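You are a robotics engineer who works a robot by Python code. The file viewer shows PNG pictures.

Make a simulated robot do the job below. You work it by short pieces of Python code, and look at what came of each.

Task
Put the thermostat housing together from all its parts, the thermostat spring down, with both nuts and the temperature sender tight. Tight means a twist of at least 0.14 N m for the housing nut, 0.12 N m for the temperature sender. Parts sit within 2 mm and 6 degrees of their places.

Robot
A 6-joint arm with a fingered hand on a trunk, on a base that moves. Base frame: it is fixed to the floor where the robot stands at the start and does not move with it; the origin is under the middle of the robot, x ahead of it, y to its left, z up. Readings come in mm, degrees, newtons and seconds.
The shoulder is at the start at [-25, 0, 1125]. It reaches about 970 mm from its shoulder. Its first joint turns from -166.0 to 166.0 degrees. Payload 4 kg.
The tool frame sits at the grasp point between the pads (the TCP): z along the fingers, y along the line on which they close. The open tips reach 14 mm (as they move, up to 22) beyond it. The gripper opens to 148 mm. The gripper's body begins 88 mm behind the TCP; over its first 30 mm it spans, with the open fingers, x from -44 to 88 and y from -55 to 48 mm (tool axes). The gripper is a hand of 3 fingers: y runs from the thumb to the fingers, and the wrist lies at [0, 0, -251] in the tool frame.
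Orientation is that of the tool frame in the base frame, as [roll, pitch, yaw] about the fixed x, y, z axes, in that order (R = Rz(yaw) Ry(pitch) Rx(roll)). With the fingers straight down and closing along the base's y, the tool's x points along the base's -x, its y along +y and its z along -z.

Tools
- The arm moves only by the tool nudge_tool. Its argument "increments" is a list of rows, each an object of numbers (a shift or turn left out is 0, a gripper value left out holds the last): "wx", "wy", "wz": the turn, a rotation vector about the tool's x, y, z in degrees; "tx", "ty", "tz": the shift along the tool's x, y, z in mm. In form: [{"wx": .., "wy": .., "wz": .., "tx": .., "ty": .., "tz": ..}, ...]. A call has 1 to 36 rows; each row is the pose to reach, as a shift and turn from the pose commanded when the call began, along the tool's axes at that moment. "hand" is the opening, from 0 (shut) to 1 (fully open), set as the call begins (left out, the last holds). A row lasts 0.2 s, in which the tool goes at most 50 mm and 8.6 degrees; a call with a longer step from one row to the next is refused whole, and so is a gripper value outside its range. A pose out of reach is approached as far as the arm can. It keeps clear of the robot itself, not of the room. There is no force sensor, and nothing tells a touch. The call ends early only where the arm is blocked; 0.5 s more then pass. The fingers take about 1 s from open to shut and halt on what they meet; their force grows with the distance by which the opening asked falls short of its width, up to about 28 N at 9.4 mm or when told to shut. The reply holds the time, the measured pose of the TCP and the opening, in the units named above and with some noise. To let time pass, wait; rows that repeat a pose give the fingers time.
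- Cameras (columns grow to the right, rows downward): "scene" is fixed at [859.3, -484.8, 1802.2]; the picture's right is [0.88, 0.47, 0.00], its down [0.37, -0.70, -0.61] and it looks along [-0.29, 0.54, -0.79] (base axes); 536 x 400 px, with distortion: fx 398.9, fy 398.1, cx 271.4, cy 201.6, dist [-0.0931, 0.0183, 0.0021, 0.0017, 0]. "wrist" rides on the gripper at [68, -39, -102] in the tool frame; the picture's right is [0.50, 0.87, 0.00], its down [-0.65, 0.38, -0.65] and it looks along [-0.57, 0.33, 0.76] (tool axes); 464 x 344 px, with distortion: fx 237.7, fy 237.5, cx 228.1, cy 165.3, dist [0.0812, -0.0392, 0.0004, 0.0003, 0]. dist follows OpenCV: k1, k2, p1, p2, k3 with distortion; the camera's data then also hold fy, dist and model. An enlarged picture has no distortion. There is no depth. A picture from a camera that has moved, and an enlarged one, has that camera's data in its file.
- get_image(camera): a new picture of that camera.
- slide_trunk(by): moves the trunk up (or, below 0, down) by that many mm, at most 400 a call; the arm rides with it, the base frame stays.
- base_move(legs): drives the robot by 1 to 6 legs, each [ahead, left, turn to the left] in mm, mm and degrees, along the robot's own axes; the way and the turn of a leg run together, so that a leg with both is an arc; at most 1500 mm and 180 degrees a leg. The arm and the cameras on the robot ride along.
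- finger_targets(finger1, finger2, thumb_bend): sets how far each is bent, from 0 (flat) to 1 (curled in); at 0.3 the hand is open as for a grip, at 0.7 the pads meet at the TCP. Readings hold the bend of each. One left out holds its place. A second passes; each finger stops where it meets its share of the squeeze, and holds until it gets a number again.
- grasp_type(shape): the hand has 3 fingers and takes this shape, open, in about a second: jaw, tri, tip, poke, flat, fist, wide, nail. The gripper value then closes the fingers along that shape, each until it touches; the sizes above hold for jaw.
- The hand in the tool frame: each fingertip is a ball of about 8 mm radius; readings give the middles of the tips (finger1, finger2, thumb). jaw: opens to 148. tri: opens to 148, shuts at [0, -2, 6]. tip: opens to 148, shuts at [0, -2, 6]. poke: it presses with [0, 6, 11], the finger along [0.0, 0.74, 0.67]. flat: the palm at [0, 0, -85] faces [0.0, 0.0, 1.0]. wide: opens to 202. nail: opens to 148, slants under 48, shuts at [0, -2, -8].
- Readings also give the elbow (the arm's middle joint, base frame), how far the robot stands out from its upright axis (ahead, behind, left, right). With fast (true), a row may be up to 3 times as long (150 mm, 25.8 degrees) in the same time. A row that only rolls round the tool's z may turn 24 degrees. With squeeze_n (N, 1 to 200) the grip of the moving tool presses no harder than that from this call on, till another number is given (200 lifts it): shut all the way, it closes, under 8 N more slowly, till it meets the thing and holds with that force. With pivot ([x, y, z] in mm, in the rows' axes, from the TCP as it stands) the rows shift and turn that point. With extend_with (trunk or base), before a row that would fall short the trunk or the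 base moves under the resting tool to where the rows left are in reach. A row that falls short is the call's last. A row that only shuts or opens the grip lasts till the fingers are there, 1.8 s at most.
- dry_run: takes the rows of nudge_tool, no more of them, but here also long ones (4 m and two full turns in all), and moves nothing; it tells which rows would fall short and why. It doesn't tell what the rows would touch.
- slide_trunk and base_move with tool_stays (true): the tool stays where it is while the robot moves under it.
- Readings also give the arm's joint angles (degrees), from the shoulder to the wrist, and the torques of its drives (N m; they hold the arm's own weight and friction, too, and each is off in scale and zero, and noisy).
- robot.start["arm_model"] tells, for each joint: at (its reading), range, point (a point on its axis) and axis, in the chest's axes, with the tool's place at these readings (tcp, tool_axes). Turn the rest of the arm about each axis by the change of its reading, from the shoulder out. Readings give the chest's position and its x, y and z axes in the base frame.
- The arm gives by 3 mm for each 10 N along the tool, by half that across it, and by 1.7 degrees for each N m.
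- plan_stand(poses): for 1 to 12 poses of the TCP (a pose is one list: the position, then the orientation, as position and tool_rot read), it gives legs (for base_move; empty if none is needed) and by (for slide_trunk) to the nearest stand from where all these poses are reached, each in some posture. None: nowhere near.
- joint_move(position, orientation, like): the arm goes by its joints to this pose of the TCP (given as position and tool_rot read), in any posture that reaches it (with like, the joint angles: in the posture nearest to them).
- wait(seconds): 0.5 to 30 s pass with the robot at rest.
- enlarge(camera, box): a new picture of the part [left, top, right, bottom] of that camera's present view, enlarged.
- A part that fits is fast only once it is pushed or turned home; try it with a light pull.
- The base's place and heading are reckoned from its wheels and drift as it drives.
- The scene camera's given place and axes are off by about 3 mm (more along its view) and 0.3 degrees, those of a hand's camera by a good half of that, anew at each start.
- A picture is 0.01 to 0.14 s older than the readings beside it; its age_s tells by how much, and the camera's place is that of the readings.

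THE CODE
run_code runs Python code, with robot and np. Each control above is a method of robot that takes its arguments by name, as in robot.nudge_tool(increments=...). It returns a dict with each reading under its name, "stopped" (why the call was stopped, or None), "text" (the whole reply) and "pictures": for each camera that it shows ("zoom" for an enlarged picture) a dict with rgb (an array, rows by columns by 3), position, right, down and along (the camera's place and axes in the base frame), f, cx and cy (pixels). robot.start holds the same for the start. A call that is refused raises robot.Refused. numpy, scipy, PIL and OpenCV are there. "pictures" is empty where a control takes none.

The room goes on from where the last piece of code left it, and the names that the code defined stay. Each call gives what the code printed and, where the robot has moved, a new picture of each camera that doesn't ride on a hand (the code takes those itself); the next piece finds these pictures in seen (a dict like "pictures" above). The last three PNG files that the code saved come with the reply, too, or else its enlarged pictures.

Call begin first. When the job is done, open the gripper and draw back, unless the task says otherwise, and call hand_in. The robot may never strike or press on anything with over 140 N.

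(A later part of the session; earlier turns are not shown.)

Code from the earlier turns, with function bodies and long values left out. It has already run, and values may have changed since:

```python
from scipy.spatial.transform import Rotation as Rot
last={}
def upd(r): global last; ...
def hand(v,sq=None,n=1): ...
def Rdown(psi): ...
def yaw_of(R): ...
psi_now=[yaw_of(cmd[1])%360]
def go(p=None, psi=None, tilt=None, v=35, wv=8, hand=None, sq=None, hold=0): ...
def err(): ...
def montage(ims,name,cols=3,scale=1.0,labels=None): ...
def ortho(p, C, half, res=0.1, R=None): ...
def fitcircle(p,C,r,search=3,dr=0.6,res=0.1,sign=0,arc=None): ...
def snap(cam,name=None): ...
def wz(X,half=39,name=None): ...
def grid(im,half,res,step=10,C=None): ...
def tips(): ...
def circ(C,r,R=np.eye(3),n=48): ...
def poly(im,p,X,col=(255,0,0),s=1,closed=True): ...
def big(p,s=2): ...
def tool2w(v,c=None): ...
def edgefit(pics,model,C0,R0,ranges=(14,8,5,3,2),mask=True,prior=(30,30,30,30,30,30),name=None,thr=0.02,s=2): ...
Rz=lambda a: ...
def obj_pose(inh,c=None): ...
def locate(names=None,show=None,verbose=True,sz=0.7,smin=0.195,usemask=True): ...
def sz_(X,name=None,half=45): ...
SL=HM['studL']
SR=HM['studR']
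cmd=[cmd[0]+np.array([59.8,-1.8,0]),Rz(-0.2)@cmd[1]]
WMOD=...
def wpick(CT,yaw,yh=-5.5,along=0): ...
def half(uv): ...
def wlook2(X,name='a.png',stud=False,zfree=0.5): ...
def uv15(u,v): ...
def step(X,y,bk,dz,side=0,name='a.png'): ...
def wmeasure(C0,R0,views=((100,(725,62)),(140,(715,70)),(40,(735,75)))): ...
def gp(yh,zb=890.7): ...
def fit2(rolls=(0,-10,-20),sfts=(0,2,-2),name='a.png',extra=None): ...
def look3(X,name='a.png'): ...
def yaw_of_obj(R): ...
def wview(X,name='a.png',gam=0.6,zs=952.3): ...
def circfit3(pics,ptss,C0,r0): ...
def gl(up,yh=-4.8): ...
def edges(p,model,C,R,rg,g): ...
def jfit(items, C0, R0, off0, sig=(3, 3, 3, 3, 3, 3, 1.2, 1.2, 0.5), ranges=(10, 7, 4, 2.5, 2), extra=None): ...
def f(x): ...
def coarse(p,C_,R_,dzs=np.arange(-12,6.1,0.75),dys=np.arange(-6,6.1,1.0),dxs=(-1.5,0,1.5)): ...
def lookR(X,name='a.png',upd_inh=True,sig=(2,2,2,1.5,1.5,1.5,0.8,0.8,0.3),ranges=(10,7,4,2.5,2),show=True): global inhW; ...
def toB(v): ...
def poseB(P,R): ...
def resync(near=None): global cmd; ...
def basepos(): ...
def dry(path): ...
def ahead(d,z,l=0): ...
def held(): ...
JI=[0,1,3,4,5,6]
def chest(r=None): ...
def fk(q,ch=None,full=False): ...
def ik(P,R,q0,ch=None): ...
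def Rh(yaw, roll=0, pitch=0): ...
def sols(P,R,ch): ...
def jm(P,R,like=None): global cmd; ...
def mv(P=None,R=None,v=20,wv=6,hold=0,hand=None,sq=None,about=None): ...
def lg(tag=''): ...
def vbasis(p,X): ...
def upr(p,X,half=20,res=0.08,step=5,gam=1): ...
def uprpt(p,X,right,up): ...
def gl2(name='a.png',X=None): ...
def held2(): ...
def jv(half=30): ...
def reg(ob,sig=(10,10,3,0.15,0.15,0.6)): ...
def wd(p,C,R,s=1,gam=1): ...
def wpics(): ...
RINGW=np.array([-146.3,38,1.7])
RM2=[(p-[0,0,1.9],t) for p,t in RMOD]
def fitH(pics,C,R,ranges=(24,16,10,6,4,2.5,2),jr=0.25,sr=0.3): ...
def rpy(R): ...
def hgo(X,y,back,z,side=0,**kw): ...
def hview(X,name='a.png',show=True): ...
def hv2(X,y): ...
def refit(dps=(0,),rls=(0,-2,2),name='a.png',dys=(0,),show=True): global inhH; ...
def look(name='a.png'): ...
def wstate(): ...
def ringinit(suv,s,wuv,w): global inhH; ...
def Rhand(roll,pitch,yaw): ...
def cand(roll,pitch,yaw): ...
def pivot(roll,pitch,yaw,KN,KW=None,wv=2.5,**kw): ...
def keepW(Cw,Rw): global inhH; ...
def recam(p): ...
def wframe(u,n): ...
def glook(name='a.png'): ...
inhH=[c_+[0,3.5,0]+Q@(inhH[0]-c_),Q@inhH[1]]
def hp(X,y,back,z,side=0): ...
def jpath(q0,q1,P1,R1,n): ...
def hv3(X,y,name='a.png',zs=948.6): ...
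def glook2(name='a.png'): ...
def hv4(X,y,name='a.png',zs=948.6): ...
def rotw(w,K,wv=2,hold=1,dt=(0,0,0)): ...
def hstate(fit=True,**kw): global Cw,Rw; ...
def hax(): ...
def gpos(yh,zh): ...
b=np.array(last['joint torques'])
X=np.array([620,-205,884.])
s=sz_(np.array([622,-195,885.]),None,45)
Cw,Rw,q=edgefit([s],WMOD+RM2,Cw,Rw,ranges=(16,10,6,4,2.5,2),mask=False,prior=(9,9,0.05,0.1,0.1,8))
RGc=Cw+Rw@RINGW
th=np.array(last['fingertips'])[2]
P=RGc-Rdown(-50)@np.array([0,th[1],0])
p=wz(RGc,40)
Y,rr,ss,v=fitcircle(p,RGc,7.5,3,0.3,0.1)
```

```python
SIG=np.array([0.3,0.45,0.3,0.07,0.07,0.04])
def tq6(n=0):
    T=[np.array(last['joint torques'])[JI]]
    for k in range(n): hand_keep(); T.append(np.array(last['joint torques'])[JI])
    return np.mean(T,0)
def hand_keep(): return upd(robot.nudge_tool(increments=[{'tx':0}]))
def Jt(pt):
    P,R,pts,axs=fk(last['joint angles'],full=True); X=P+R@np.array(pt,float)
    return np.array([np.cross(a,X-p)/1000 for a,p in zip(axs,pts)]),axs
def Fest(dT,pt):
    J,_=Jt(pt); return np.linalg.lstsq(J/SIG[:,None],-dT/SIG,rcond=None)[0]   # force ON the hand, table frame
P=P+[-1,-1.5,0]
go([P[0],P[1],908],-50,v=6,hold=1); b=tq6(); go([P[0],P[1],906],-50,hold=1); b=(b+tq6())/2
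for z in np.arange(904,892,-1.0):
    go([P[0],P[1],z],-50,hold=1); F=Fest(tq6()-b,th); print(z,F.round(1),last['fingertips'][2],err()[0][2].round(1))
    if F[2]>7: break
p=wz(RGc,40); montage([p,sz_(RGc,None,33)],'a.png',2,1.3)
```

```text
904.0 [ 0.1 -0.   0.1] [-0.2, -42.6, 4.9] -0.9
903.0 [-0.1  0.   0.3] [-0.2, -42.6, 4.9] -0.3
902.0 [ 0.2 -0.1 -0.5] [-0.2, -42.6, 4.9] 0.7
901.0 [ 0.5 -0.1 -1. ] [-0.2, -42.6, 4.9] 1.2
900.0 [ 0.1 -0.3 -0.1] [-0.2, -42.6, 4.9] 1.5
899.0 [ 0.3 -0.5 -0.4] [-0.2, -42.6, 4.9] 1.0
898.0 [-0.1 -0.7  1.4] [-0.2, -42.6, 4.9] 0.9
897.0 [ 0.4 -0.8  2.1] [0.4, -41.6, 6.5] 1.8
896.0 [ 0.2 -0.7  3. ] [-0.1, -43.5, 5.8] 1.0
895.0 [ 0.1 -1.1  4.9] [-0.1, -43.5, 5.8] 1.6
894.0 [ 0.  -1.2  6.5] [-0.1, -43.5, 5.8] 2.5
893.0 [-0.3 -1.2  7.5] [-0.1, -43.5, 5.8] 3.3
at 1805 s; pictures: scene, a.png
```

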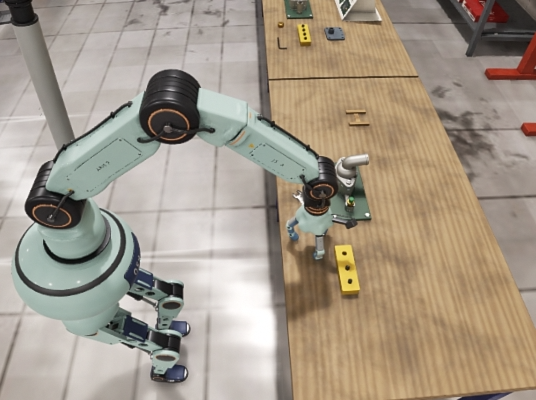

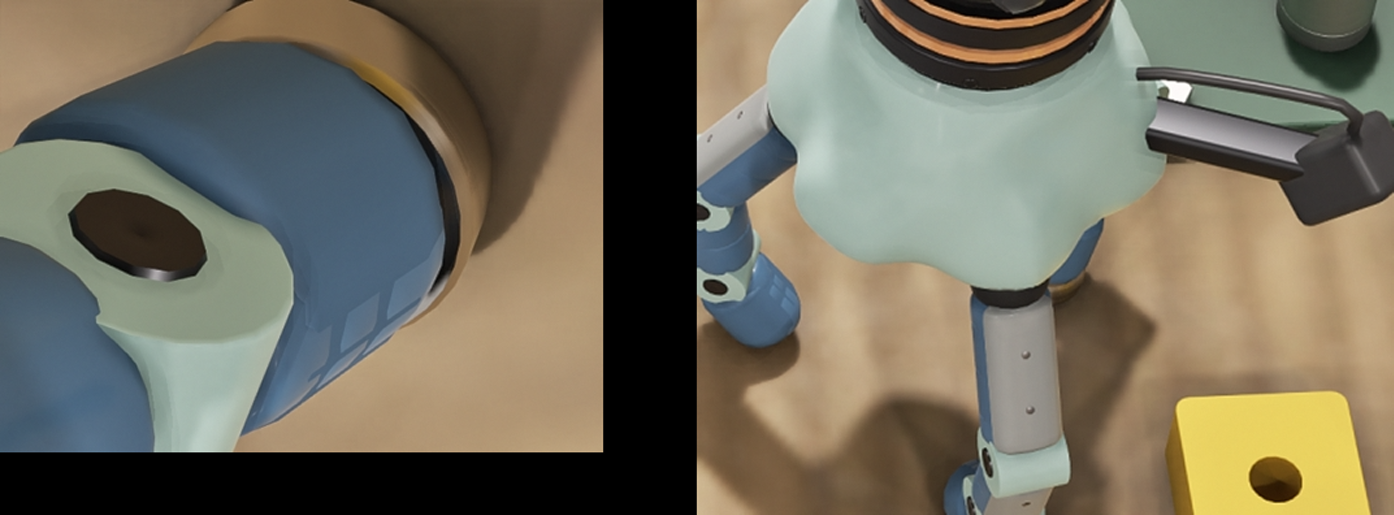

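```python
go([P[0],P[1],898],-50,hold=1); print(Fest(tq6()-b,th).round(1))
go([P[0]-25,P[1]-8,898],-50,v=4,hold=1); print(Fest(tq6()-b,th).round(1)); p1=wz(RGc+[-25,-8,0],40)
go([P[0]-25,P[1]-8,915],-50,v=6,hold=1); p2=wz(RGc+[-25,-8,0],40); s=sz_(np.array([622,-195,885.]),None,45)
montage([p1,p2,s],'a.png',3)
P2=P+[5,-45,0]; go([P2[0],P2[1],915],-50,v=15); go([P2[0],P2[1],900],-50,v=6,hold=1); b=tq6(); go([P2[0],P2[1],898],-50,hold=1); b=(b+tq6())/2
for z in np.arange(896,886,-1.0):
    go([P2[0],P2[1],z],-50,hold=1); F=Fest(tq6()-b,[0,0,14]); print(z,F.round(1),last['fingertips'][2],err()[0][2].round(1))
    if F[2]>11: break
for k in (1,2,3):
    go([P2[0]-5*k,P2[1],z],-50,v=2.5,hold=0); print('drag',k,Fest(tq6()-b,[0,0,14]).round(1))
upd(robot.wait(seconds=1)); print('after 1 s',Fest(tq6()-b,[0,0,14]).round(1)); upd(robot.wait(seconds=2)); print('after 3 s',Fest(tq6()-b,[0,0,14]).round(1))
go([P2[0]-15,P2[1],930],-50,v=10)
```

```text
[ 0.2 -0.6  2.4]
[0.4 0.1 1.5]
896.0 [-0.   0.1  0.2] [0.3, -43.3, 6.3] 1.2
895.0 [ 0.3  0.1 -0.5] [0.3, -43.3, 6.3] 0.5
894.0 [-0.1  0.1  1.8] [0.3, -43.3, 6.3] 1.2
893.0 [-0.5  0.1  4. ] [0.3, -43.3, 6.3] 2.0
892.0 [-0.7  0.5  6. ] [0.3, -43.3, 6.3] 2.9
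891.0 [-2.2  0.1  8.7] [0.3, -43.3, 6.3] 3.7
890.0 [-1.6 -0.  10.5] [0.3, -43.3, 6.3] 4.4
889.0 [-2.7 -0.2 13.7] [0.3, -43.3, 6.3] 5.4
drag 1 [ 1.5 -0.1 14.3]
drag 2 [ 4.4 -0.4 13. ]
drag 3 [ 4.6 -0.8 13.3]
after 1 s [ 4.1 -0.7 14.1]
after 3 s [ 2.8 -0.6 13.2]
at 1824 s; pictures: scene, a.png
```

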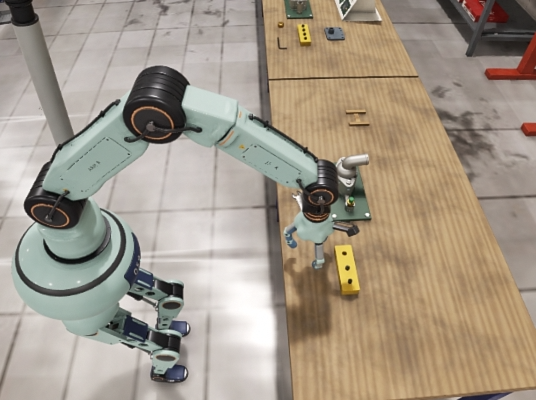

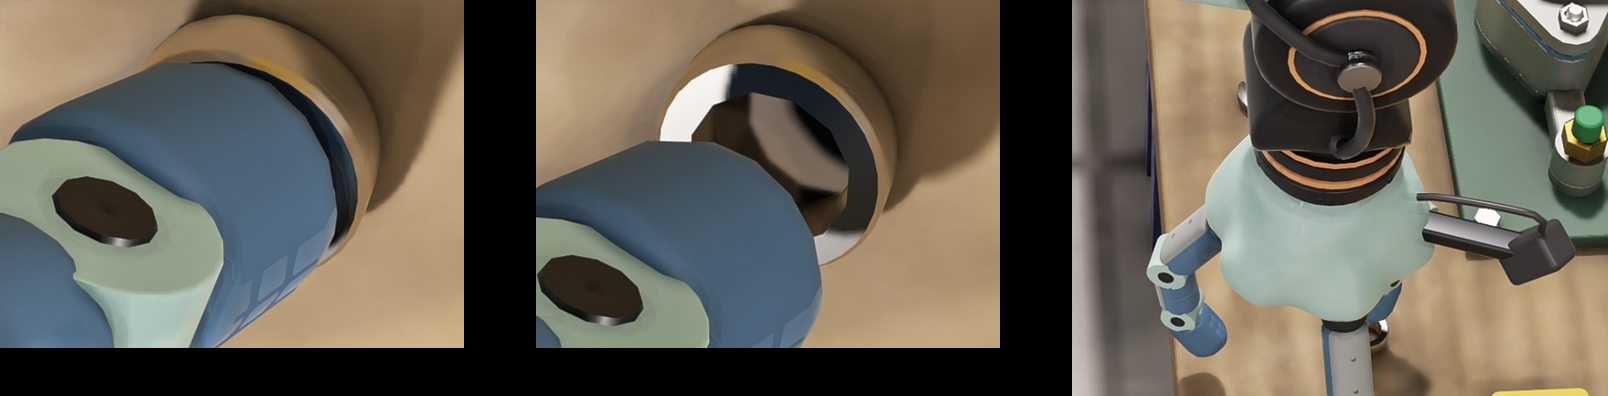

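```python
upd(robot.grasp_type(shape='nail')); hand(34/148,sq=6,n=2)
go([615,-230,990],-50,v=20); go([615,-215,990],100,wv=8,hold=2)
s=sz_(np.array([610,-200,885.]),None,45)
Rg_=RGc+[-25,-8,0]; dv=Cw-Rg_; y0=np.degrees(np.arctan2(dv[1],dv[0]))
Rw=Rz(y0+14.6)@Rot.from_euler('y',0.65,degrees=True).as_matrix(); Cw=Rg_-Rw@RINGW
keepW(Cw,Rw); Cw,Rw,of=refit(dps=(0,),rls=(0,),dys=(0,1.5,-1.5))
```

```text
[ 593.55 -126.08  883.86] [ -0.61   1.91 116.41] [-0.07  0.04  0.03] (160, 0.28)
  [ 598.9  -126.58  882.66] [ -1.83   3.52 113.76] [-1.3  -0.14 -0.07] (162, 0.34)
  [ 598.94 -126.65  882.71] [ -1.65   3.47 113.77] [-1.22 -0.18 -0.07] (162, 0.36)
inh [ 91.29  -5.69 106.14] [-59.67  -0.85  99.97]
at 1833 s; pictures: scene, a.png
```

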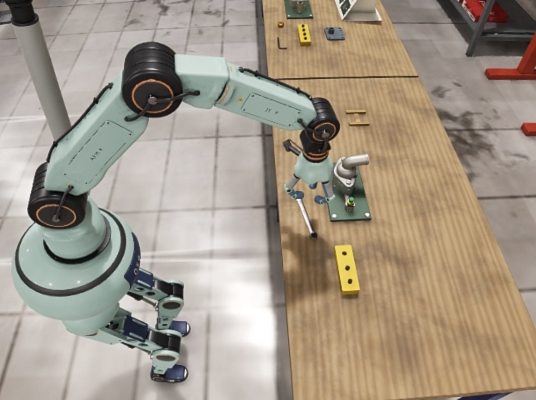

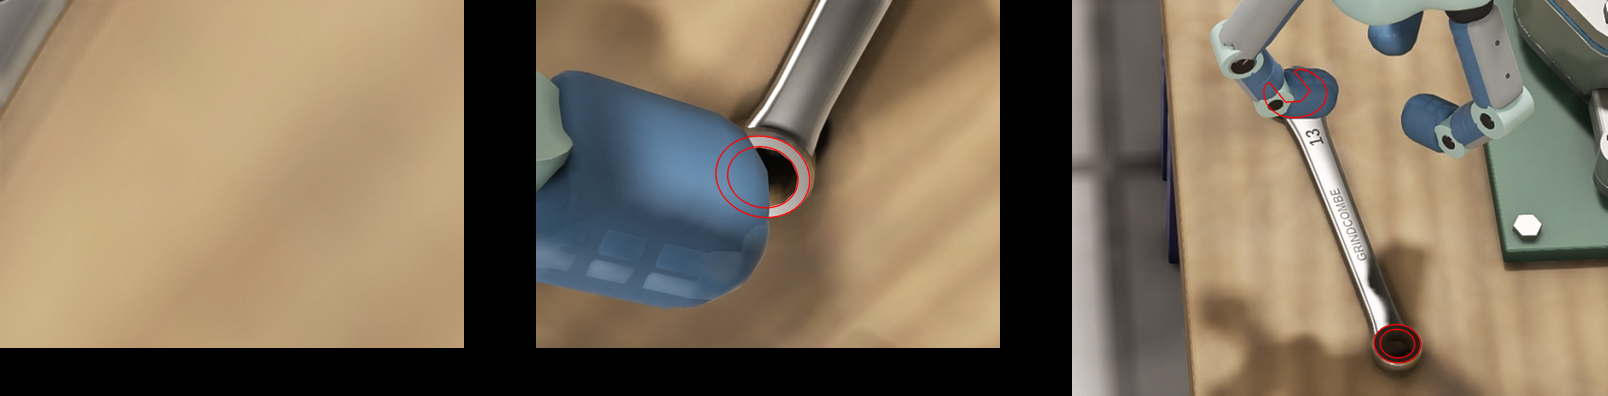

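```python
def flatfit(C,y,pics,mask=False):
    R=Rz(y)@Rot.from_euler('y',0.65,degrees=True).as_matrix(); C=np.array([C[0],C[1],885.]); best=[]
    for dx,dy in ((0,0),(2,0),(-2,0),(0,2),(0,-2)):
        C1,R1,q=edgefit(pics,WMOD+RM2,C+[dx,dy,0],R,ranges=(20,14,9,6,4,2.5,2),mask=mask,prior=(9,9,0.5,0.1,0.1,4)); best.append((q[1]/q[0]**2,C1,R1,q))
    _,C1,R1,q=min(best,key=lambda b:b[0]); print(C1,rpy(R1),q); return C1,R1
go([612,-205,915],101.8,v=15,hold=2)
Cj=np.array([594,-126,885.]); Rw=Rz(116.4)@Rot.from_euler('y',0.65,degrees=True).as_matrix(); pj=wz(Cj,60); pr_=wz(Cj+Rw@RINGW,40)
Cw,Rw=flatfit(Cj,116.4,[pj,pr_]); montage([wd(pj,Cw,Rw),wd(pr_,Cw,Rw),snap('wrist')],'a.png',3)
```

```text
[ 590.7  -126.08  887.15] [  0.     0.68 117.26] (76, 0.45)
at 1835 s; pictures: scene, a.png
```

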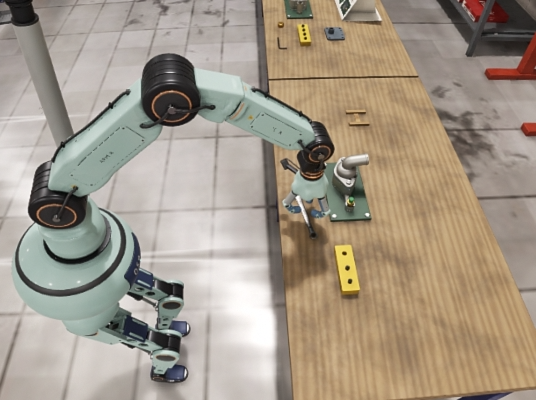

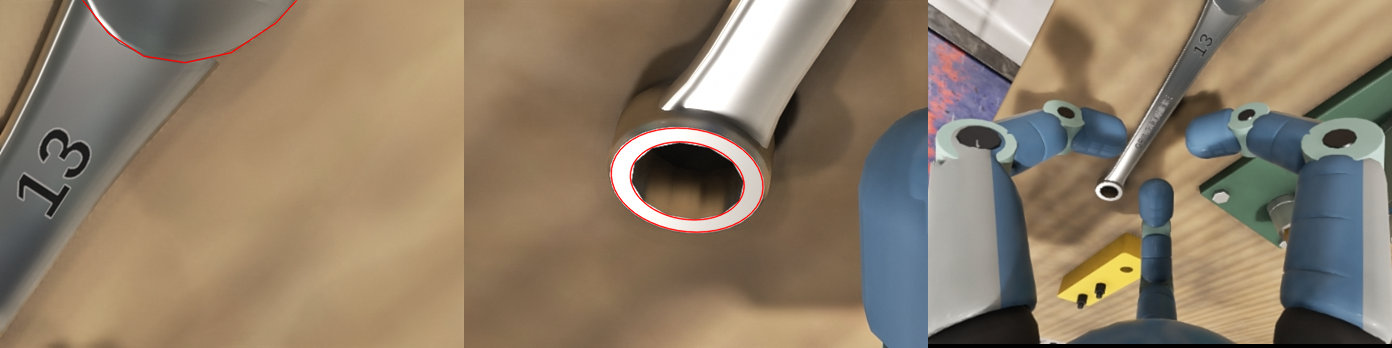

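```python
def nailpick(Cw,Rw,flip=False,d=68,yh=-5,opt=2):
    y=yaw_of(Rw)+(14.6 if flip else -14.6); ps=y if opt==2 else y+180; ps+=360*round((psi_now[0]-ps)/360)
    G=Cw-d*Rz(y)[:,0]; P=G-yh*Rdown(ps)[:,1]
    go([P[0],P[1],900],ps,v=10); go([P[0],P[1],887],ps,v=7,hold=1); b=tq6(); go([P[0],P[1],884.5],ps,hold=1); b=(b+tq6())/2
    for z in (882.5,881.5,880.5,879.5,878.5,877.5):
        go([P[0],P[1],z],ps,hold=1); F=Fest(tq6()-b,[0,0,0]); print(z,F.round(1))
        if F[2]>1.6: break
    return z
z=nailpick(Cw,Rw); keepW(Cw,Rw); glook('b.png')
hand(0,sq=5,n=5); upd(robot.wait(seconds=1.0)); lg(); glook()
```

```text
882.5 [-0.1  0.2  0.2]
881.5 [ 0.1 -0.1 -0.5]
880.5 [-0.   0.1  0.1]
879.5 [ 0.9 -0.   1. ]
878.5 [ 0.4 -0.1  2.7]
 t 1842.6 P [ 610.5 -191.3  878.5] err [ 1.3 -0.9  1.8] [-0.1  0.2 -0.5] tq [ -1.65 -19.49  -5.24  -0.1    0.06  -0.04] r [ 9.2  8.7 20.6] tz [-7.9 -8.3 -8.6] q [-9. 41. 85. -2. 47. -2.]
at 1843 s; pictures: scene, b.png, a.png
```

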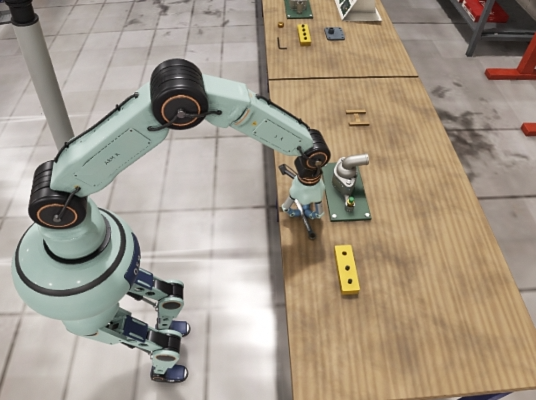

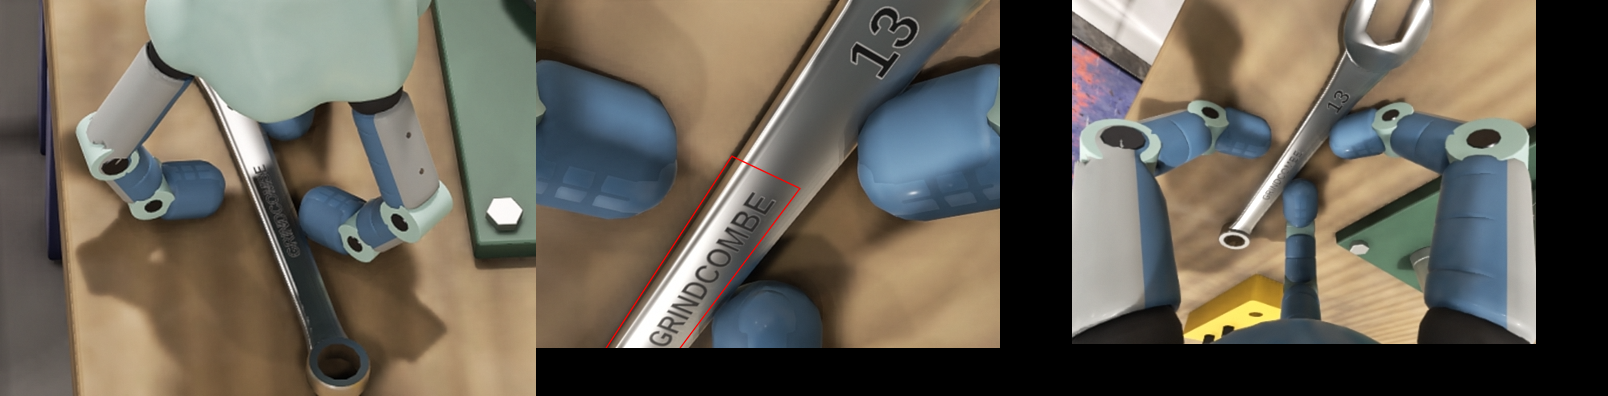

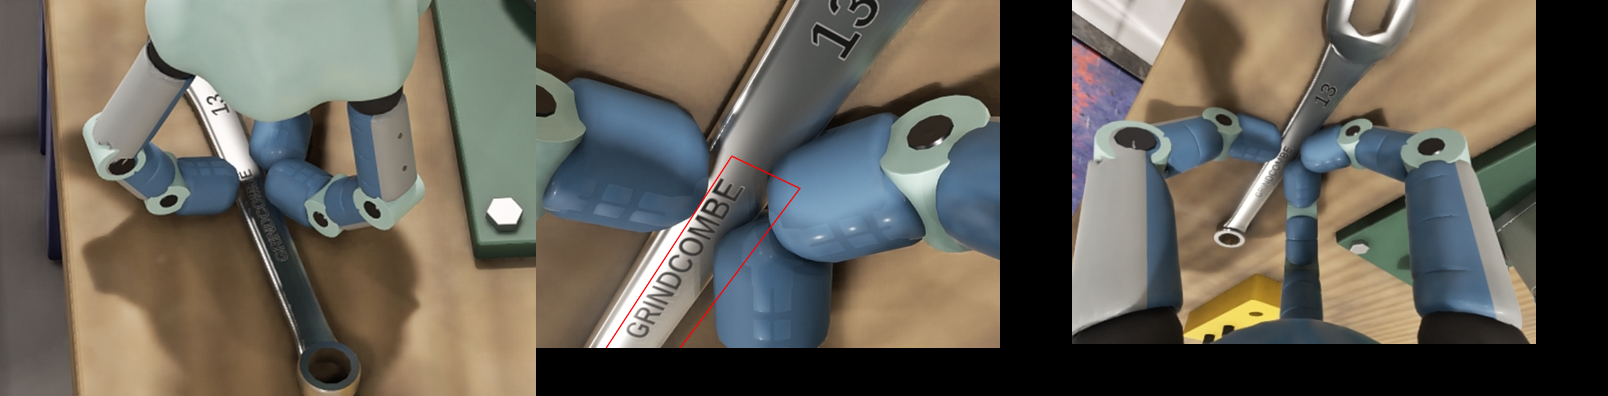

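```python
def putdown(x,y,ps,z0=884.5):
    go([x,y,z0],ps,hold=1); b=tq6()
    for z in (882.5,881.5,880.5,879.5,878.5,877.5):
        go([x,y,z],ps,hold=0); F=Fest(tq6()-b,[0,0,0]); print(z,F.round(1),tips()[[0,2,4]].round(1))
        if F[2]>1.2 or not held(): break
    hand(32/148,n=4); go([x,y,z+6],ps,v=3); go([x,y,z+25],ps,v=10)
go([610.5,-191.3,886.5],psi_now[0],v=4); assert held()
go([581,-265,886.5],0,wv=7,v=10); lg(); assert held()
putdown(581,-265,0); go([581,-265,990],0,v=25,hold=1)
X=np.array([570,-260,884.]); s=sz_(X,None,45); montage([s,grid(ortho(s,X,100,0.4),100,0.4,10),snap('wrist')],'a.png',3)
```

```text
t 1847.2 P [ 581.  -265.   886.5] err [-1.2 -1.6  0. ] [-0.1  0.1 -0.3] tq [ -1.44 -20.71  -6.33  -0.24   0.07  -0.09] r [ 7.6  8.5 18.6] tz [-8.  -8.6 -6.4] q [-2. 36. 94. -1. 42. 93.]
882.5 [ 0.3 -0.3  0.5] [ 7.6  7.  17.7]
GRIP CHANGED [ 7.6   6.97 17.7 ]
at 1853 s; pictures: scene, a.png
```

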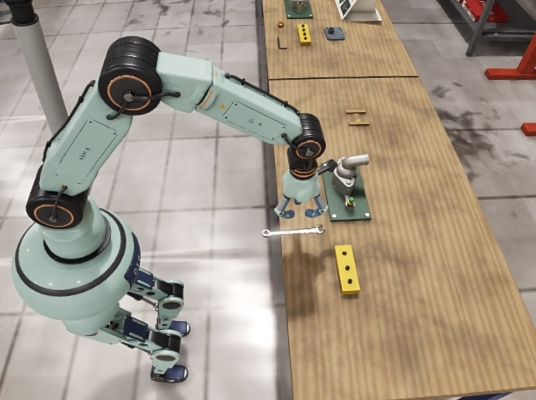

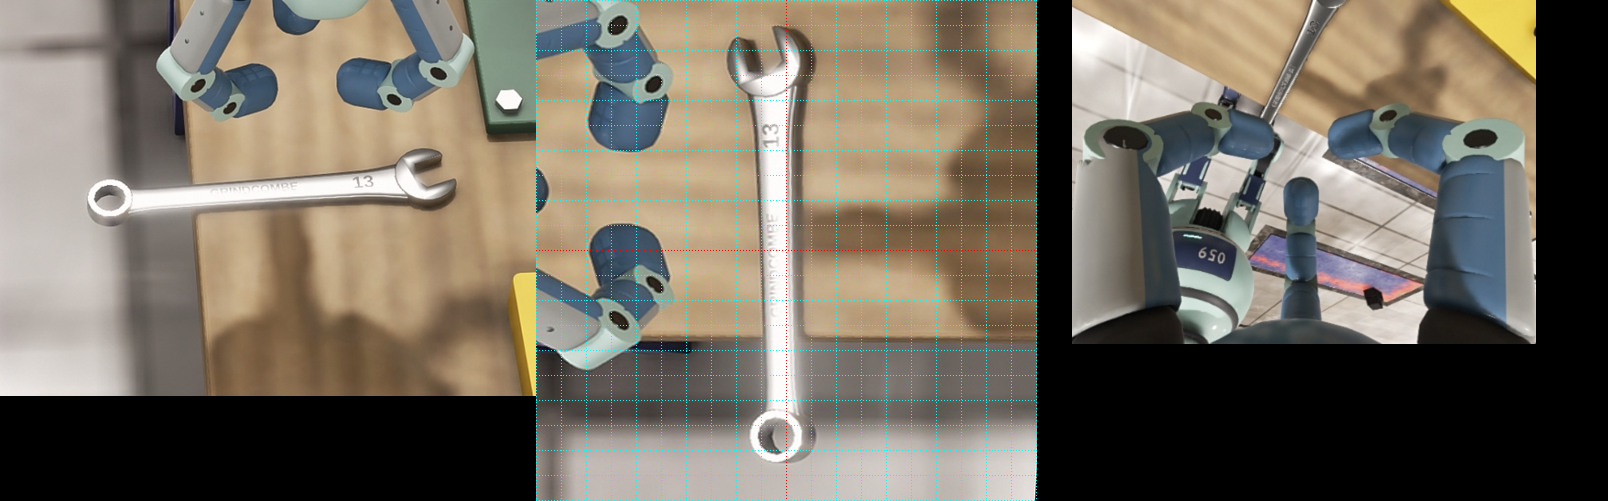

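```python
np.set_printoptions(precision=0); ch=chest(); B=basepos(); print(B,ch[0])
def nutpose(X,yaw,pitch=-5): R=Rhand(0,pitch,yaw); return np.r_[X[:2]-157*Rz(yaw)[:2,0],943],R
for ba,bb,dz in ((-60,-500,-80),(-100,-500,-80),(-60,-580,-80),(-100,0,-80)):
    c2=(ch[0]+[ba-B[0]-8,bb-B[1],dz],ch[1]); print('base',ba,bb,dz)
    for nm,(P,R) in (('pre',(np.array([440,-258,886.]),Rh(1.5))),('pick',(np.array([490,-257,886.]),Rh(1.5))),('R0',nutpose(SR,14)),('R-35',nutpose(SR,-21)),('L0',nutpose(SL,-8))):
        print('  ',nm,[q[JI] for q in sols(P,R,c2)])
np.set_printoptions(precision=2)
```

```text
[  60. -285.   -0.] [   7. -286. 1128.]
base -60 -500 -80
   pre [array([-38.,  48., 125.,  36., -93., 176.]), array([ -38.,   48.,  125., -144.,   93.,   -4.])]
   pick [array([-34.,  49., 118.,  32., -87., 173.]), array([ -34.,   49.,  118., -148.,   87.,   -7.])]
   R0 [array([-31.,  50., 100.,  17., -73., 169.]), array([ -31.,   50.,  100., -163.,   73.,  -11.])]
   R-35 [array([-48.,  72.,  48.,  69., -79., 127.]), array([ -48.,   72.,   48., -111.,   79.,  -53.])]
   L0 [array([-49.,  70.,  54.,  60., -72., 133.]), array([ -49.,   70.,   54., -120.,   72.,  -47.])]
base -100 -500 -80
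   pre [array([-35.,  49., 120.,  33., -88., 173.]), array([ -35.,   49.,  120., -147.,   88.,   -7.])]
   pick [array([-31.,  50., 112.,  30., -82., 171.]), array([ -31.,   50.,  112., -150.,   82.,   -9.])]
   R0 [array([-28.,  52.,  92.,  15., -68., 169.]), array([ -28.,   52.,   92., -165.,   68.,  -11.])]
   R-35 [array([-45.,  81.,  29.,  70., -73., 118.]), array([ -45.,   81.,   29., -110.,   73.,  -62.])]
   L0 [array([-47.,  75.,  40.,  61., -66., 127.]), array([ -47.,   75.,   40., -119.,   66.,  -53.])]
base -60 -580 -80
   pre [array([-47.,  51., 115.,  45., -88., 170.]), array([ -47.,   51.,  115., -135.,   88.,  -10.])]
   pick [array([-42.,  52., 108.,  41., -83., 167.]), array([ -42.,   52.,  108., -139.,   83.,  -13.])]
   R0 [array([-38.,  54.,  89.,  25., -68., 163.]), array([ -38.,   54.,   89., -155.,   68.,  -17.])]
   R-35 []
   L0 []
base -100 0 -80
   pre [array([  38.,   50.,  117.,  -39.,  -87., -172.]), array([ 38.,  50., 117., 141.,  87.,   8.])]
   pick [array([  34.,   51.,  109.,  -36.,  -81., -169.]), array([ 34.,  51., 109., 144.,  82.,  11.])]
   R0 [array([  26.,   51.,   95.,  -40.,  -76., -160.]), array([ 26.,  51.,  95., 140.,  76.,  20.])]
   R-35 [array([ -1.,  47., 104.,  23., -75., 172.]), array([  -1.,   47.,  104., -157.,   75.,   -8.])]
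   L0 [array([ -1.,  46., 109.,   9., -77., 177.]), array([  -1.,   46.,  109., -171.,   77.,   -3.])]
at 1853 s; pictures: none, as the robot has not moved
```

```python
go([581,-265,1150],0,v=30); upd(robot.grasp_type(shape='jaw')); hand(40/148,sq=10,n=2)
upd(robot.base_move(legs=[[-110,-258,0]])); upd(robot.slide_trunk(by=-80)); resync(); print(basepos())
Pt=np.array([540,-258,1060.]); q,e=ik(Pt,Rh(1.5),[-38,30,0,115,-140,70,-10]); print(q,e)
jm(Pt,Rh(1.5),q); mv([440,-258,1000],v=25); mv([425,-258,900],v=20,hold=2); lg()
RC=np.array([495.5,-257,881.5]); p=wz(RC,50); s=sz_(np.array([480,-257,885.]),None,45); im=big(s,1)
for t in np.array(last['fingertips']): poly(im,s,circ(tool2w(t),8),(255,0,0))
montage([im,upr(p,RC,25,0.125),snap('wrist')],'a.png',3)
```

```text
[ -47.04 -546.84   -0.3 ]
[ -37.33   26.83    0.    111.45 -141.15   66.7   -25.39] 3.540967838554189e-13
time_s: 1866.8
position: [595.7, 54.0, 1060.8]
tool_rot: [-90.0, 0.2, -57.9]
opening: 39.0
shape: jaw
bend: [0.59, 0.59, 0.59]
fingertips: [[23.3, 12.6, 6.1], [-24.2, 13.4, 6.1], [0.1, -27.4, 6.4]]
jo
 t 1870.1 P [ 425. -258.  900.] err [ 0.2 -0.1 -0.6] [-0.2 -0.   0. ] tq [ -3.41 -18.7   -2.35  -0.34   1.05  -0.07] r [26.5 27.7 27.4] tz [6.1 6.1 6.4] q [ -45.   45.  124. -138.   92.   -8.]
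at 1870 s; pictures: scene, a.png
```

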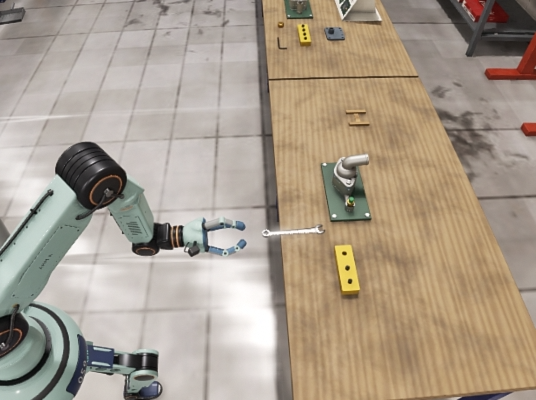

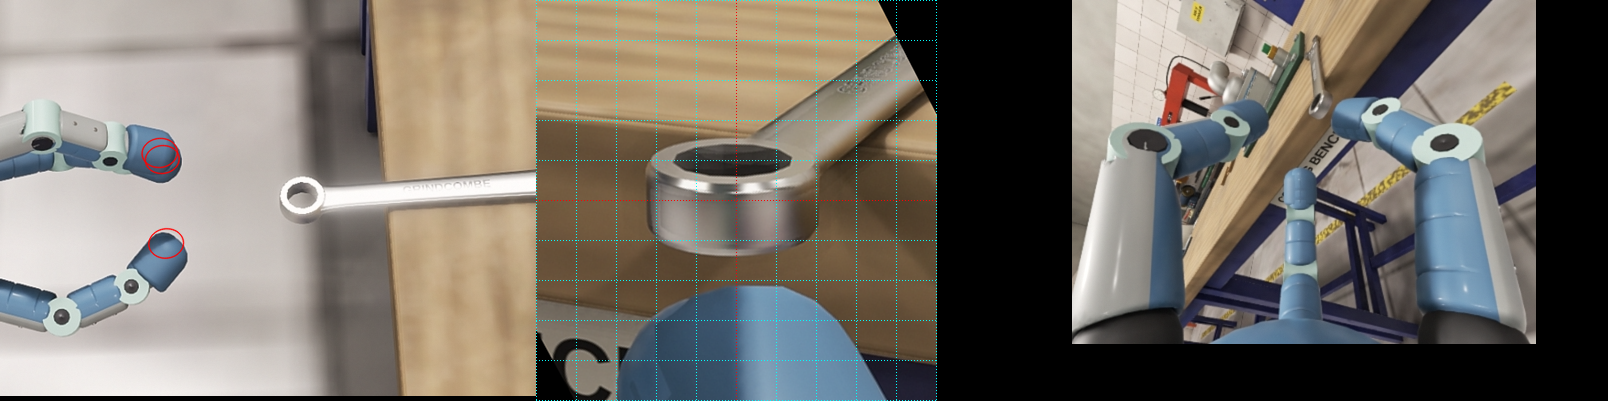

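```python
mv([440,-258,880],v=12); mv([462,-257.5,878],v=8,hold=2); lg()
Rw=Rz(1.5+14.6); Cw=np.array([495.5,-257,885.8])-Rw@RINGW; keepW(Cw,Rw); OFF=np.zeros(3)
Cw,Rw,of=refit(dps=(0,0.7,-0.7),rls=(0,),dys=(0,)); RGm=Cw+Rw@(RINGW-[0,0,4.3]); print(RGm,cmd[1].T@(RGm-cmd[0]))
```

```text
t 1872.2 P [ 462.  -257.5  878. ] err [ 0.2 -0.2 -0.6] [-0.2 -0.  -0.1] tq [ -3.37 -20.11  -2.52  -0.41   1.03  -0.07] r [26.5 27.7 27.4] tz [6.1 6.1 6.4] q [ -41.   49.  117. -141.   90.   -9.]
  [ 647.3  -251.15  886.03] [-0.15 -0.96 16.48] [ 0.21  0.72 -0.22] (291, 0.38)
  [ 645.96 -251.56  884.4 ] [-1.68  0.2  16.87] [-1.05 -0.28 -0.71] (264, 0.47)
  [ 646.07 -254.36  882.96] [ 0.88  0.83 15.5 ] [-0.9   1.26 -0.01] (265, 0.48)
inh [ -1.5   -8.03 185.4 ] [-0.39 -7.19 34.24]
[ 496.29 -256.21  880.89] [-0.4  -2.89 34.32]
at 1872 s; pictures: scene, a.png
```

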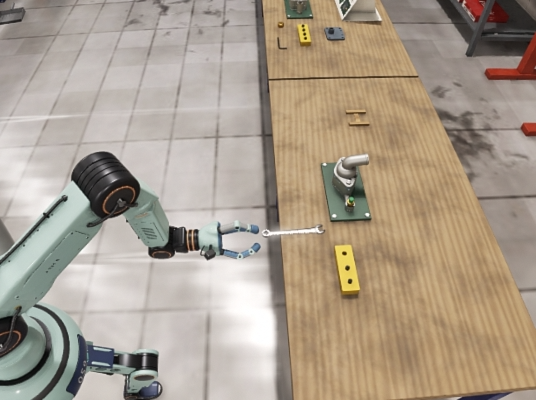

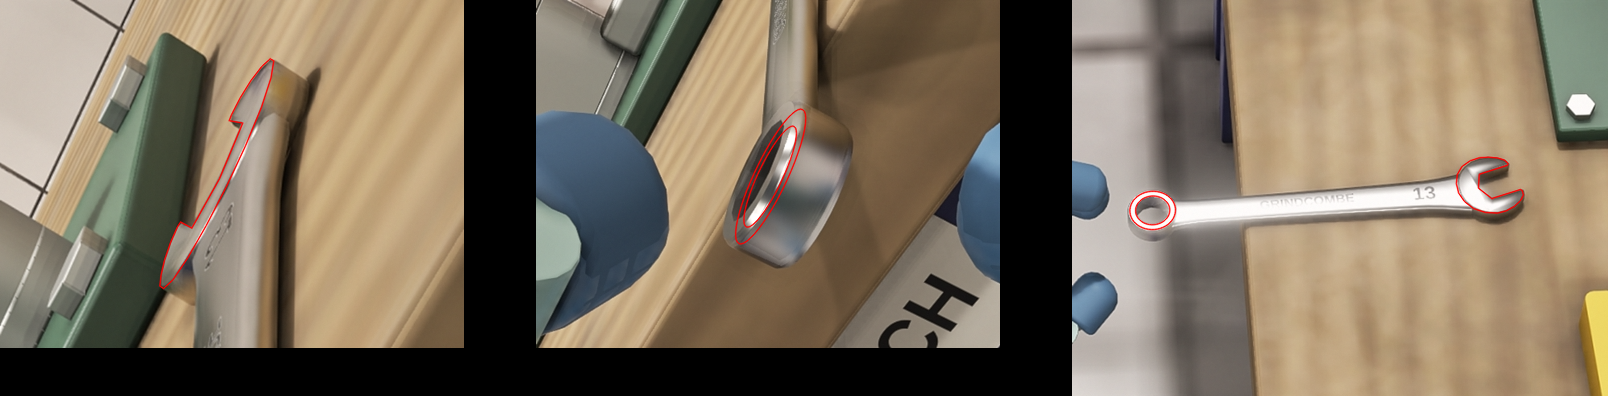

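```python
Rw=Rz(16.5)@Rot.from_euler('y',-0.3,degrees=True).as_matrix(); Cw=np.array([496.2,-257.0,886.9])-Rw@RINGW
mv([490.2,-257.2,878.8],v=6,hold=2); hand(22/148,sq=8,n=3); lg(); keepW(Cw,Rw)
def rlook(name='a.png'):
    C,R=obj_pose(inhH); X=tool2w([0,-4,6]); g=wz(X,55); a=wd(g,C,R); s=sz_(tool2w([0,0,70])-OFF,None,45); pj=wz(C,28)
    montage([upr(dict(g,rgb=a),X,22,0.11,step=0),wd(s,C-OFF,R),upr(dict(pj,rgb=wd(pj,C,R)),C,26,0.13,step=5)],name,3)
rlook()
```

```text
t 1875.3 P [ 490.2 -257.2  878.8] err [-0.6 -0.8 -0.1] [-0.1 -0.   0. ] tq [ -3.34 -20.31  -3.09  -0.35   1.09  -0.07] r [20.  19.7 18.7] tz [6.2 5.3 6.3] q [ -39.   49.  114. -143.   87.  -11.]
at 1875 s; pictures: scene, a.png
```

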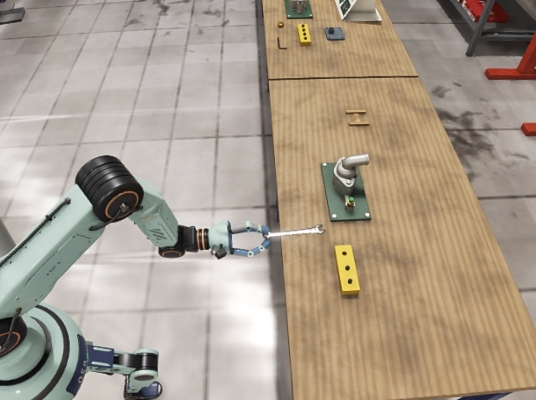

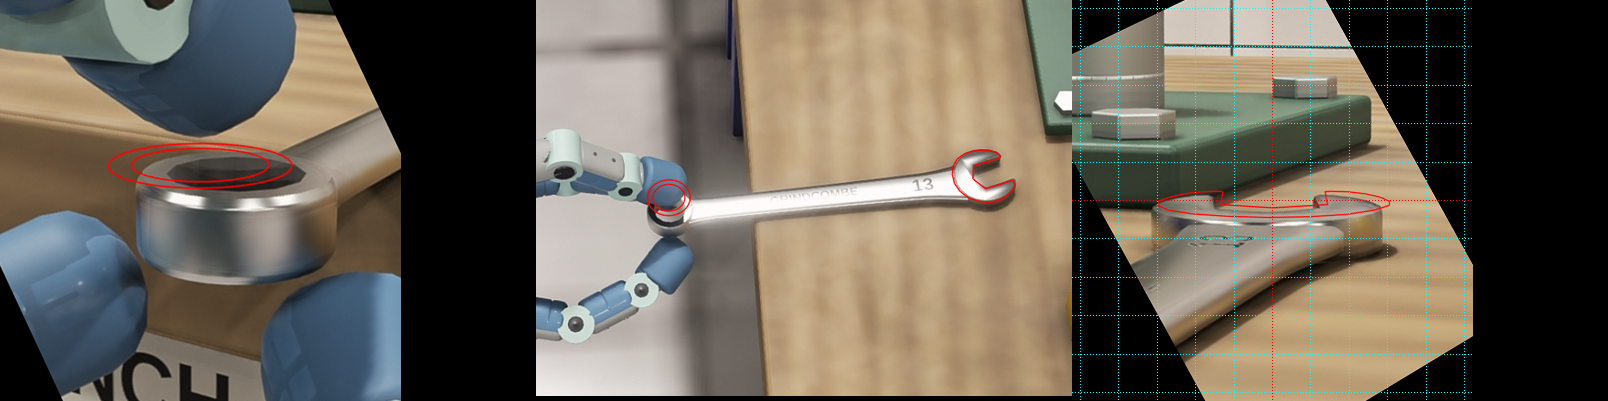

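```python
def ringfit(X0,R,half=50):
    g=wz(X0,half); best=[]
    for dx in (0,2,4,-2):
        for dz in (0,1,-1):
            C0=X0+cmd[1]@np.array([dx,dz,0])-R@RINGW
            C1,R1,q=edgefit([g],RM2,C0+R@RINGW-R@RINGW,R,ranges=(14,9,6,4,2.5,2),mask=False,prior=(3,3,3,0.3,0.3,0.05)); best.append((q[1]/q[0]**3,C1,R1,q))
    _,C1,R1,q=min(best,key=lambda b:b[0]); print(q,cmd[1].T@(C1+R1@RINGW-cmd[0])); return C1,R1,g
Cj=Cw.copy(); Rw=Rz(18.2)@Rot.from_euler('y',-0.3,degrees=True).as_matrix(); keepW(Cj+[0,0,-0.6],Rw)
Cw,Rw,of=refit(dps=(0,0.4),rls=(0,),dys=(0,0.4,-0.4)); RGm=Cw+Rw@(RINGW-[0,0,4.3]); print(RGm,cmd[1].T@(RGm-cmd[0]))
```

```text
[ 647.9  -250.59  885.23] [ 0.11 -0.31 18.51] [ 0.34  0.43 -0.13] (290, 0.34)
  [ 647.23 -250.77  885.32] [ 0.1  -0.25 18.64] [-0.1   0.59 -0.33] (287, 0.42)
  [ 647.23 -250.77  885.32] [ 0.1  -0.25 18.63] [-0.1   0.56 -0.31] (287, 0.42)
inh [ -2.48  -6.43 157.82] [ 3.99 -7.43  6.8 ]
[ 497.12 -260.99  881.93] [ 3.97 -3.13  6.81]
at 1875 s; pictures: a.png
```

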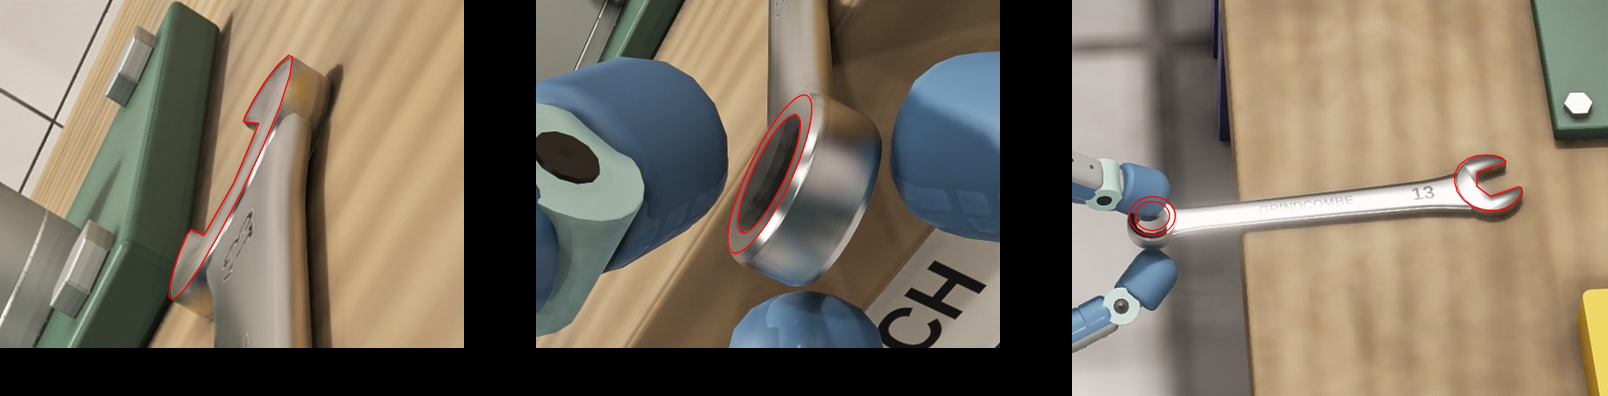

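```python
mv(tool2w([4,0.6,0.8]),v=2,hold=2); keepW(Cw,Rw); rlook('b.png')
hand(0,sq=6,n=6); lg(); rlook()
```

```text
t 1878.2 P [ 491.1 -261.2  878.2] err [-1.   1.  -0.2] [-0.1 -0.   0. ] tq [ -3.31 -20.46  -3.19  -0.36   1.2   -0.1 ] r [ 9.1  9.9 11.1] tz [4.  5.8 6.8] q [ -38.   49.  114. -144.   87.  -10.]
at 1878 s; pictures: scene, b.png, a.png
```

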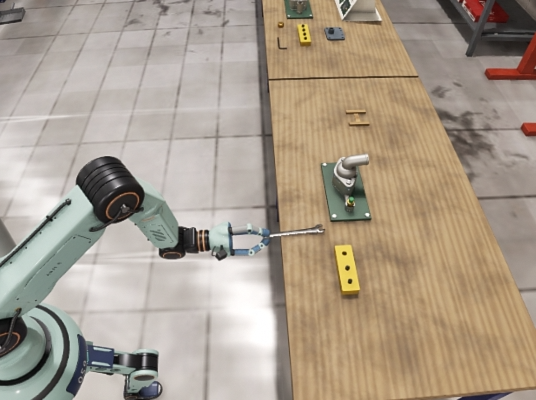

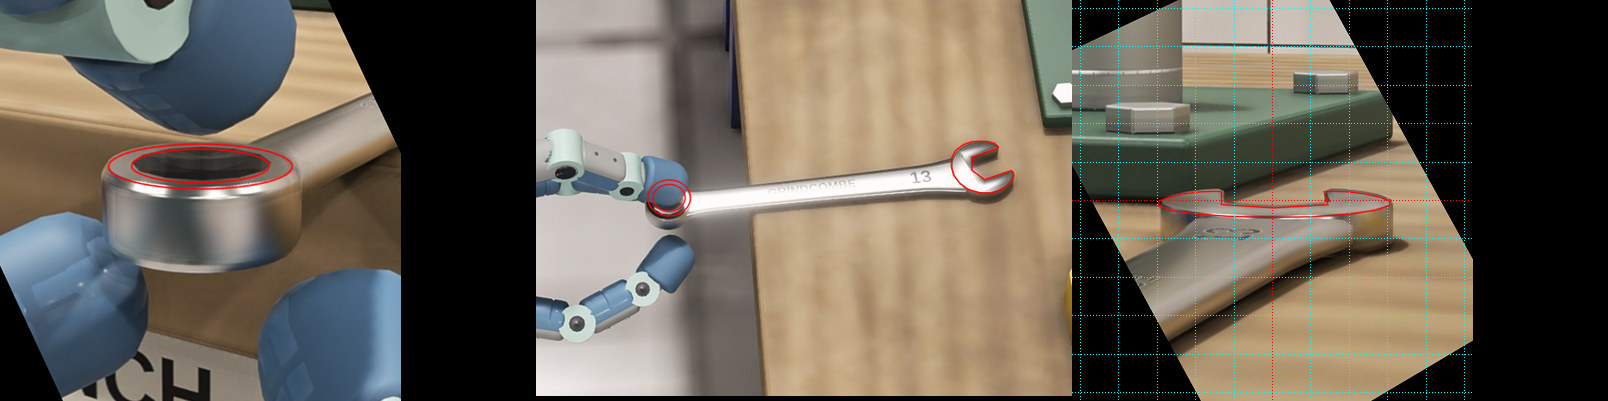

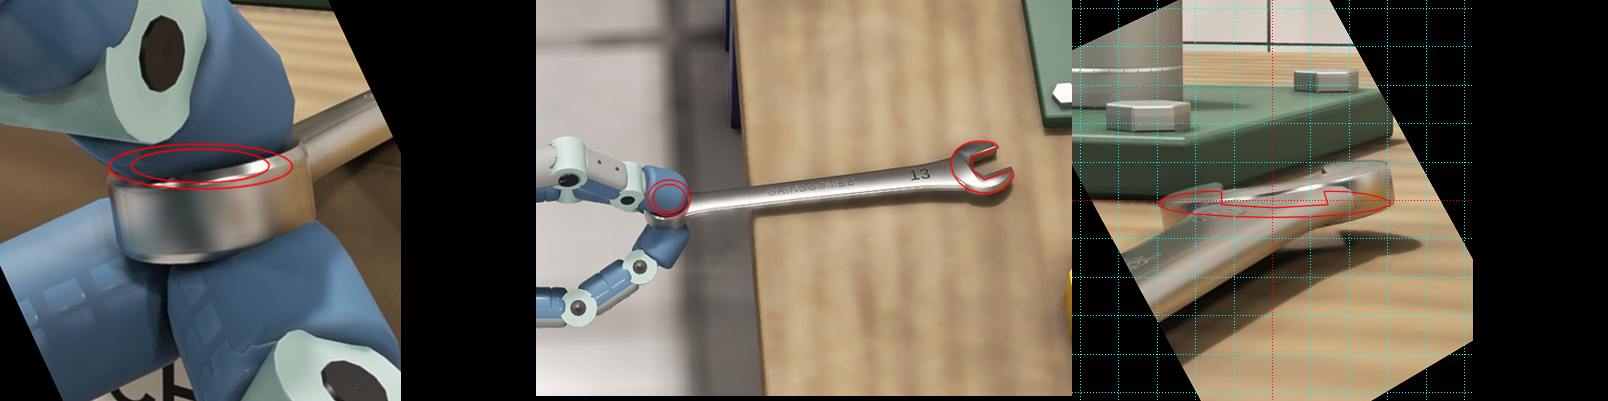

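```python
def rl3():
    X=tool2w([0,-4,6]); g=wz(X,55); C,R=obj_pose(inhH); pj=wz(C,32); return [upr(g,X,22,0.11,step=0),upr(pj,C,26,0.13,step=5)]
ims=[]
upd(robot.wait(seconds=1.5)); lg(); ims+=rl3()
hand(0,sq=14,n=5); lg(); ims+=rl3()
upd(robot.wait(seconds=2)); lg(); ims+=rl3()
montage(ims[0::2]+ims[1::2],'a.png',3)
```

```text
t 1879.7 P [ 491.1 -261.2  878.2] err [-1.   1.  -0.1] [-0.1 -0.   0. ] tq [ -3.25 -20.27  -3.26  -0.39   1.24  -0.08] r [ 8.   9.9 11.9] tz [4.4 5.8 6.3] q [ -38.   49.  114. -144.   87.  -10.]
 t 1881.0 P [ 491.1 -261.2  878.2] err [-1.   1.  -0.2] [-0.2  0.1 -0. ] tq [ -3.22 -20.79  -3.33  -0.41   1.34  -0.09] r [ 6.8  7.8 10.3] tz [3.1 4.2 4.5] q [ -38.   49.  114. -144.   87.  -11.]
 t 1883.0 P [ 491.1 -261.2  878.2] err [-1.   1.  -0.2] [-0.2  0.1 -0. ] tq [ -3.47 -20.72  -3.27  -0.41   1.36  -0.05] r [ 6.8  8.3 10.3] tz [3.1 4.6 4.5] q [ -38.   49.  114. -144.   87.  -11.]
at 1883 s; pictures: scene, a.png
```

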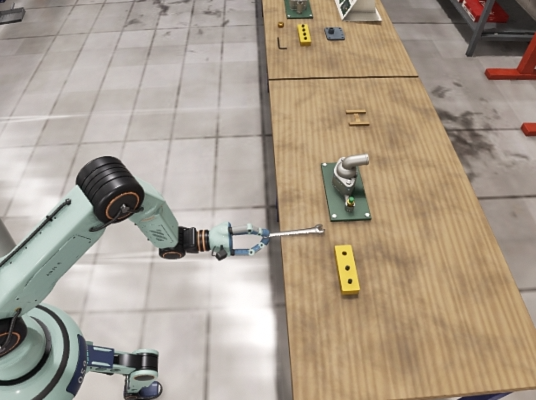

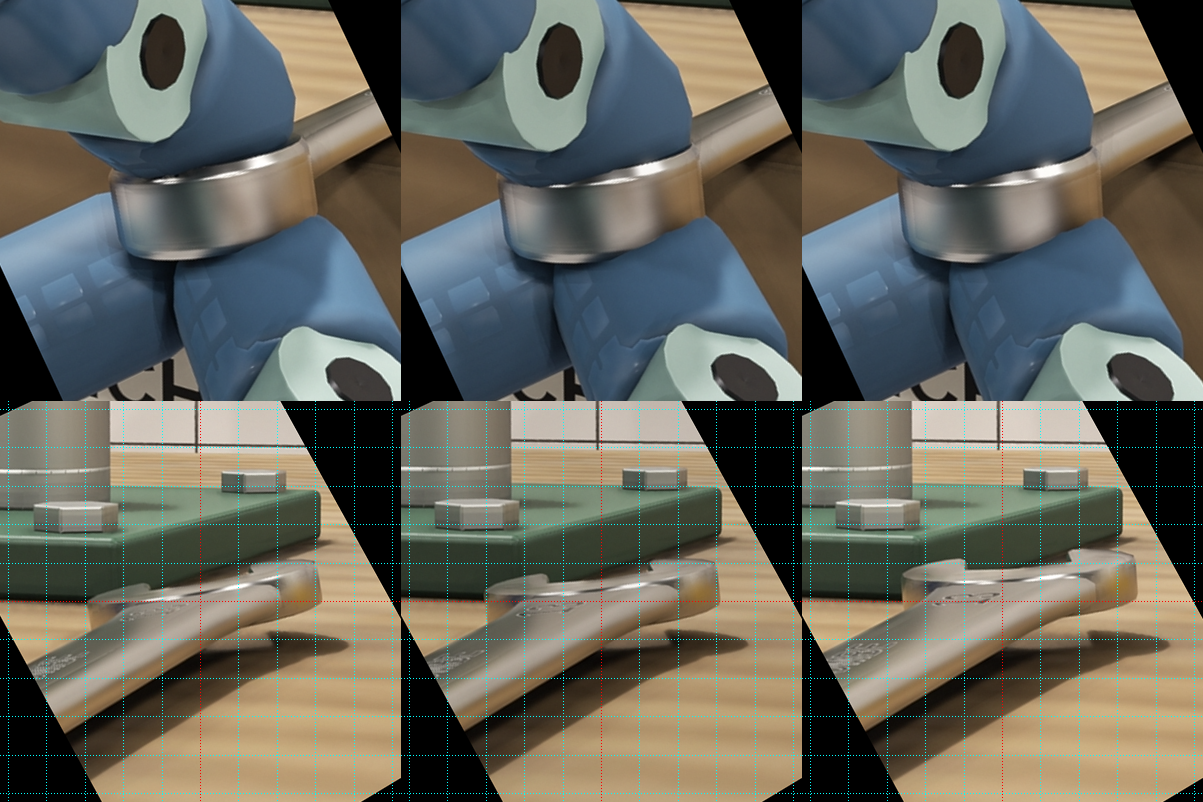

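```python
def rl3():
    X=tool2w([0,-4,6]); g=wz(X,55); C=tool2w([0,-8,157]); pj=wz(C,36); return [upr(g,X,22,0.11,step=0),upr(pj,C,30,0.15,step=5)]
ims=[]
mv([491,-261,895],v=5,hold=1); lg(); ims+=rl3()
mv([495,-261,945],v=12); mv([530,-261,965],v=12,hold=1); lg(); ims+=rl3()
upd(robot.wait(seconds=3)); lg(); ims+=rl3()
montage(ims[0::2]+ims[1::2],'a.png',3)
```

```text
t 1884.3 P [ 491. -261.  895.] err [-0.1 -1.2 -1.1] [-0.2  0.1 -0. ] tq [ -3.15 -20.07  -3.48  -0.44   1.37  -0.05] r [ 4.8 10.  10.3] tz [2.1 4.7 4.5] q [ -38.   47.  115. -144.   86.  -11.]
 t 1887.0 P [ 530. -261.  965.] err [-0.1  1.  -0.5] [-0.1  0.1 -0. ] tq [ -2.83 -19.86  -4.74  -0.63   1.27  -0.11] r [ 4.8 10.  10.3] tz [2.1 4.7 4.5] q [ -37.   38.  112. -144.   76.  -17.]
 t 1890.0 P [ 530. -261.  965.] err [-0.2  0.8 -0.7] [-0.1  0.1 -0. ] tq [ -3.4  -20.39  -4.76  -0.54   1.32  -0.05] r [ 4.8  8.9 10.3] tz [2.1 4.5 4.5] q [ -37.   38.  112. -144.   76.  -17.]
at 1890 s; pictures: scene, a.png
```

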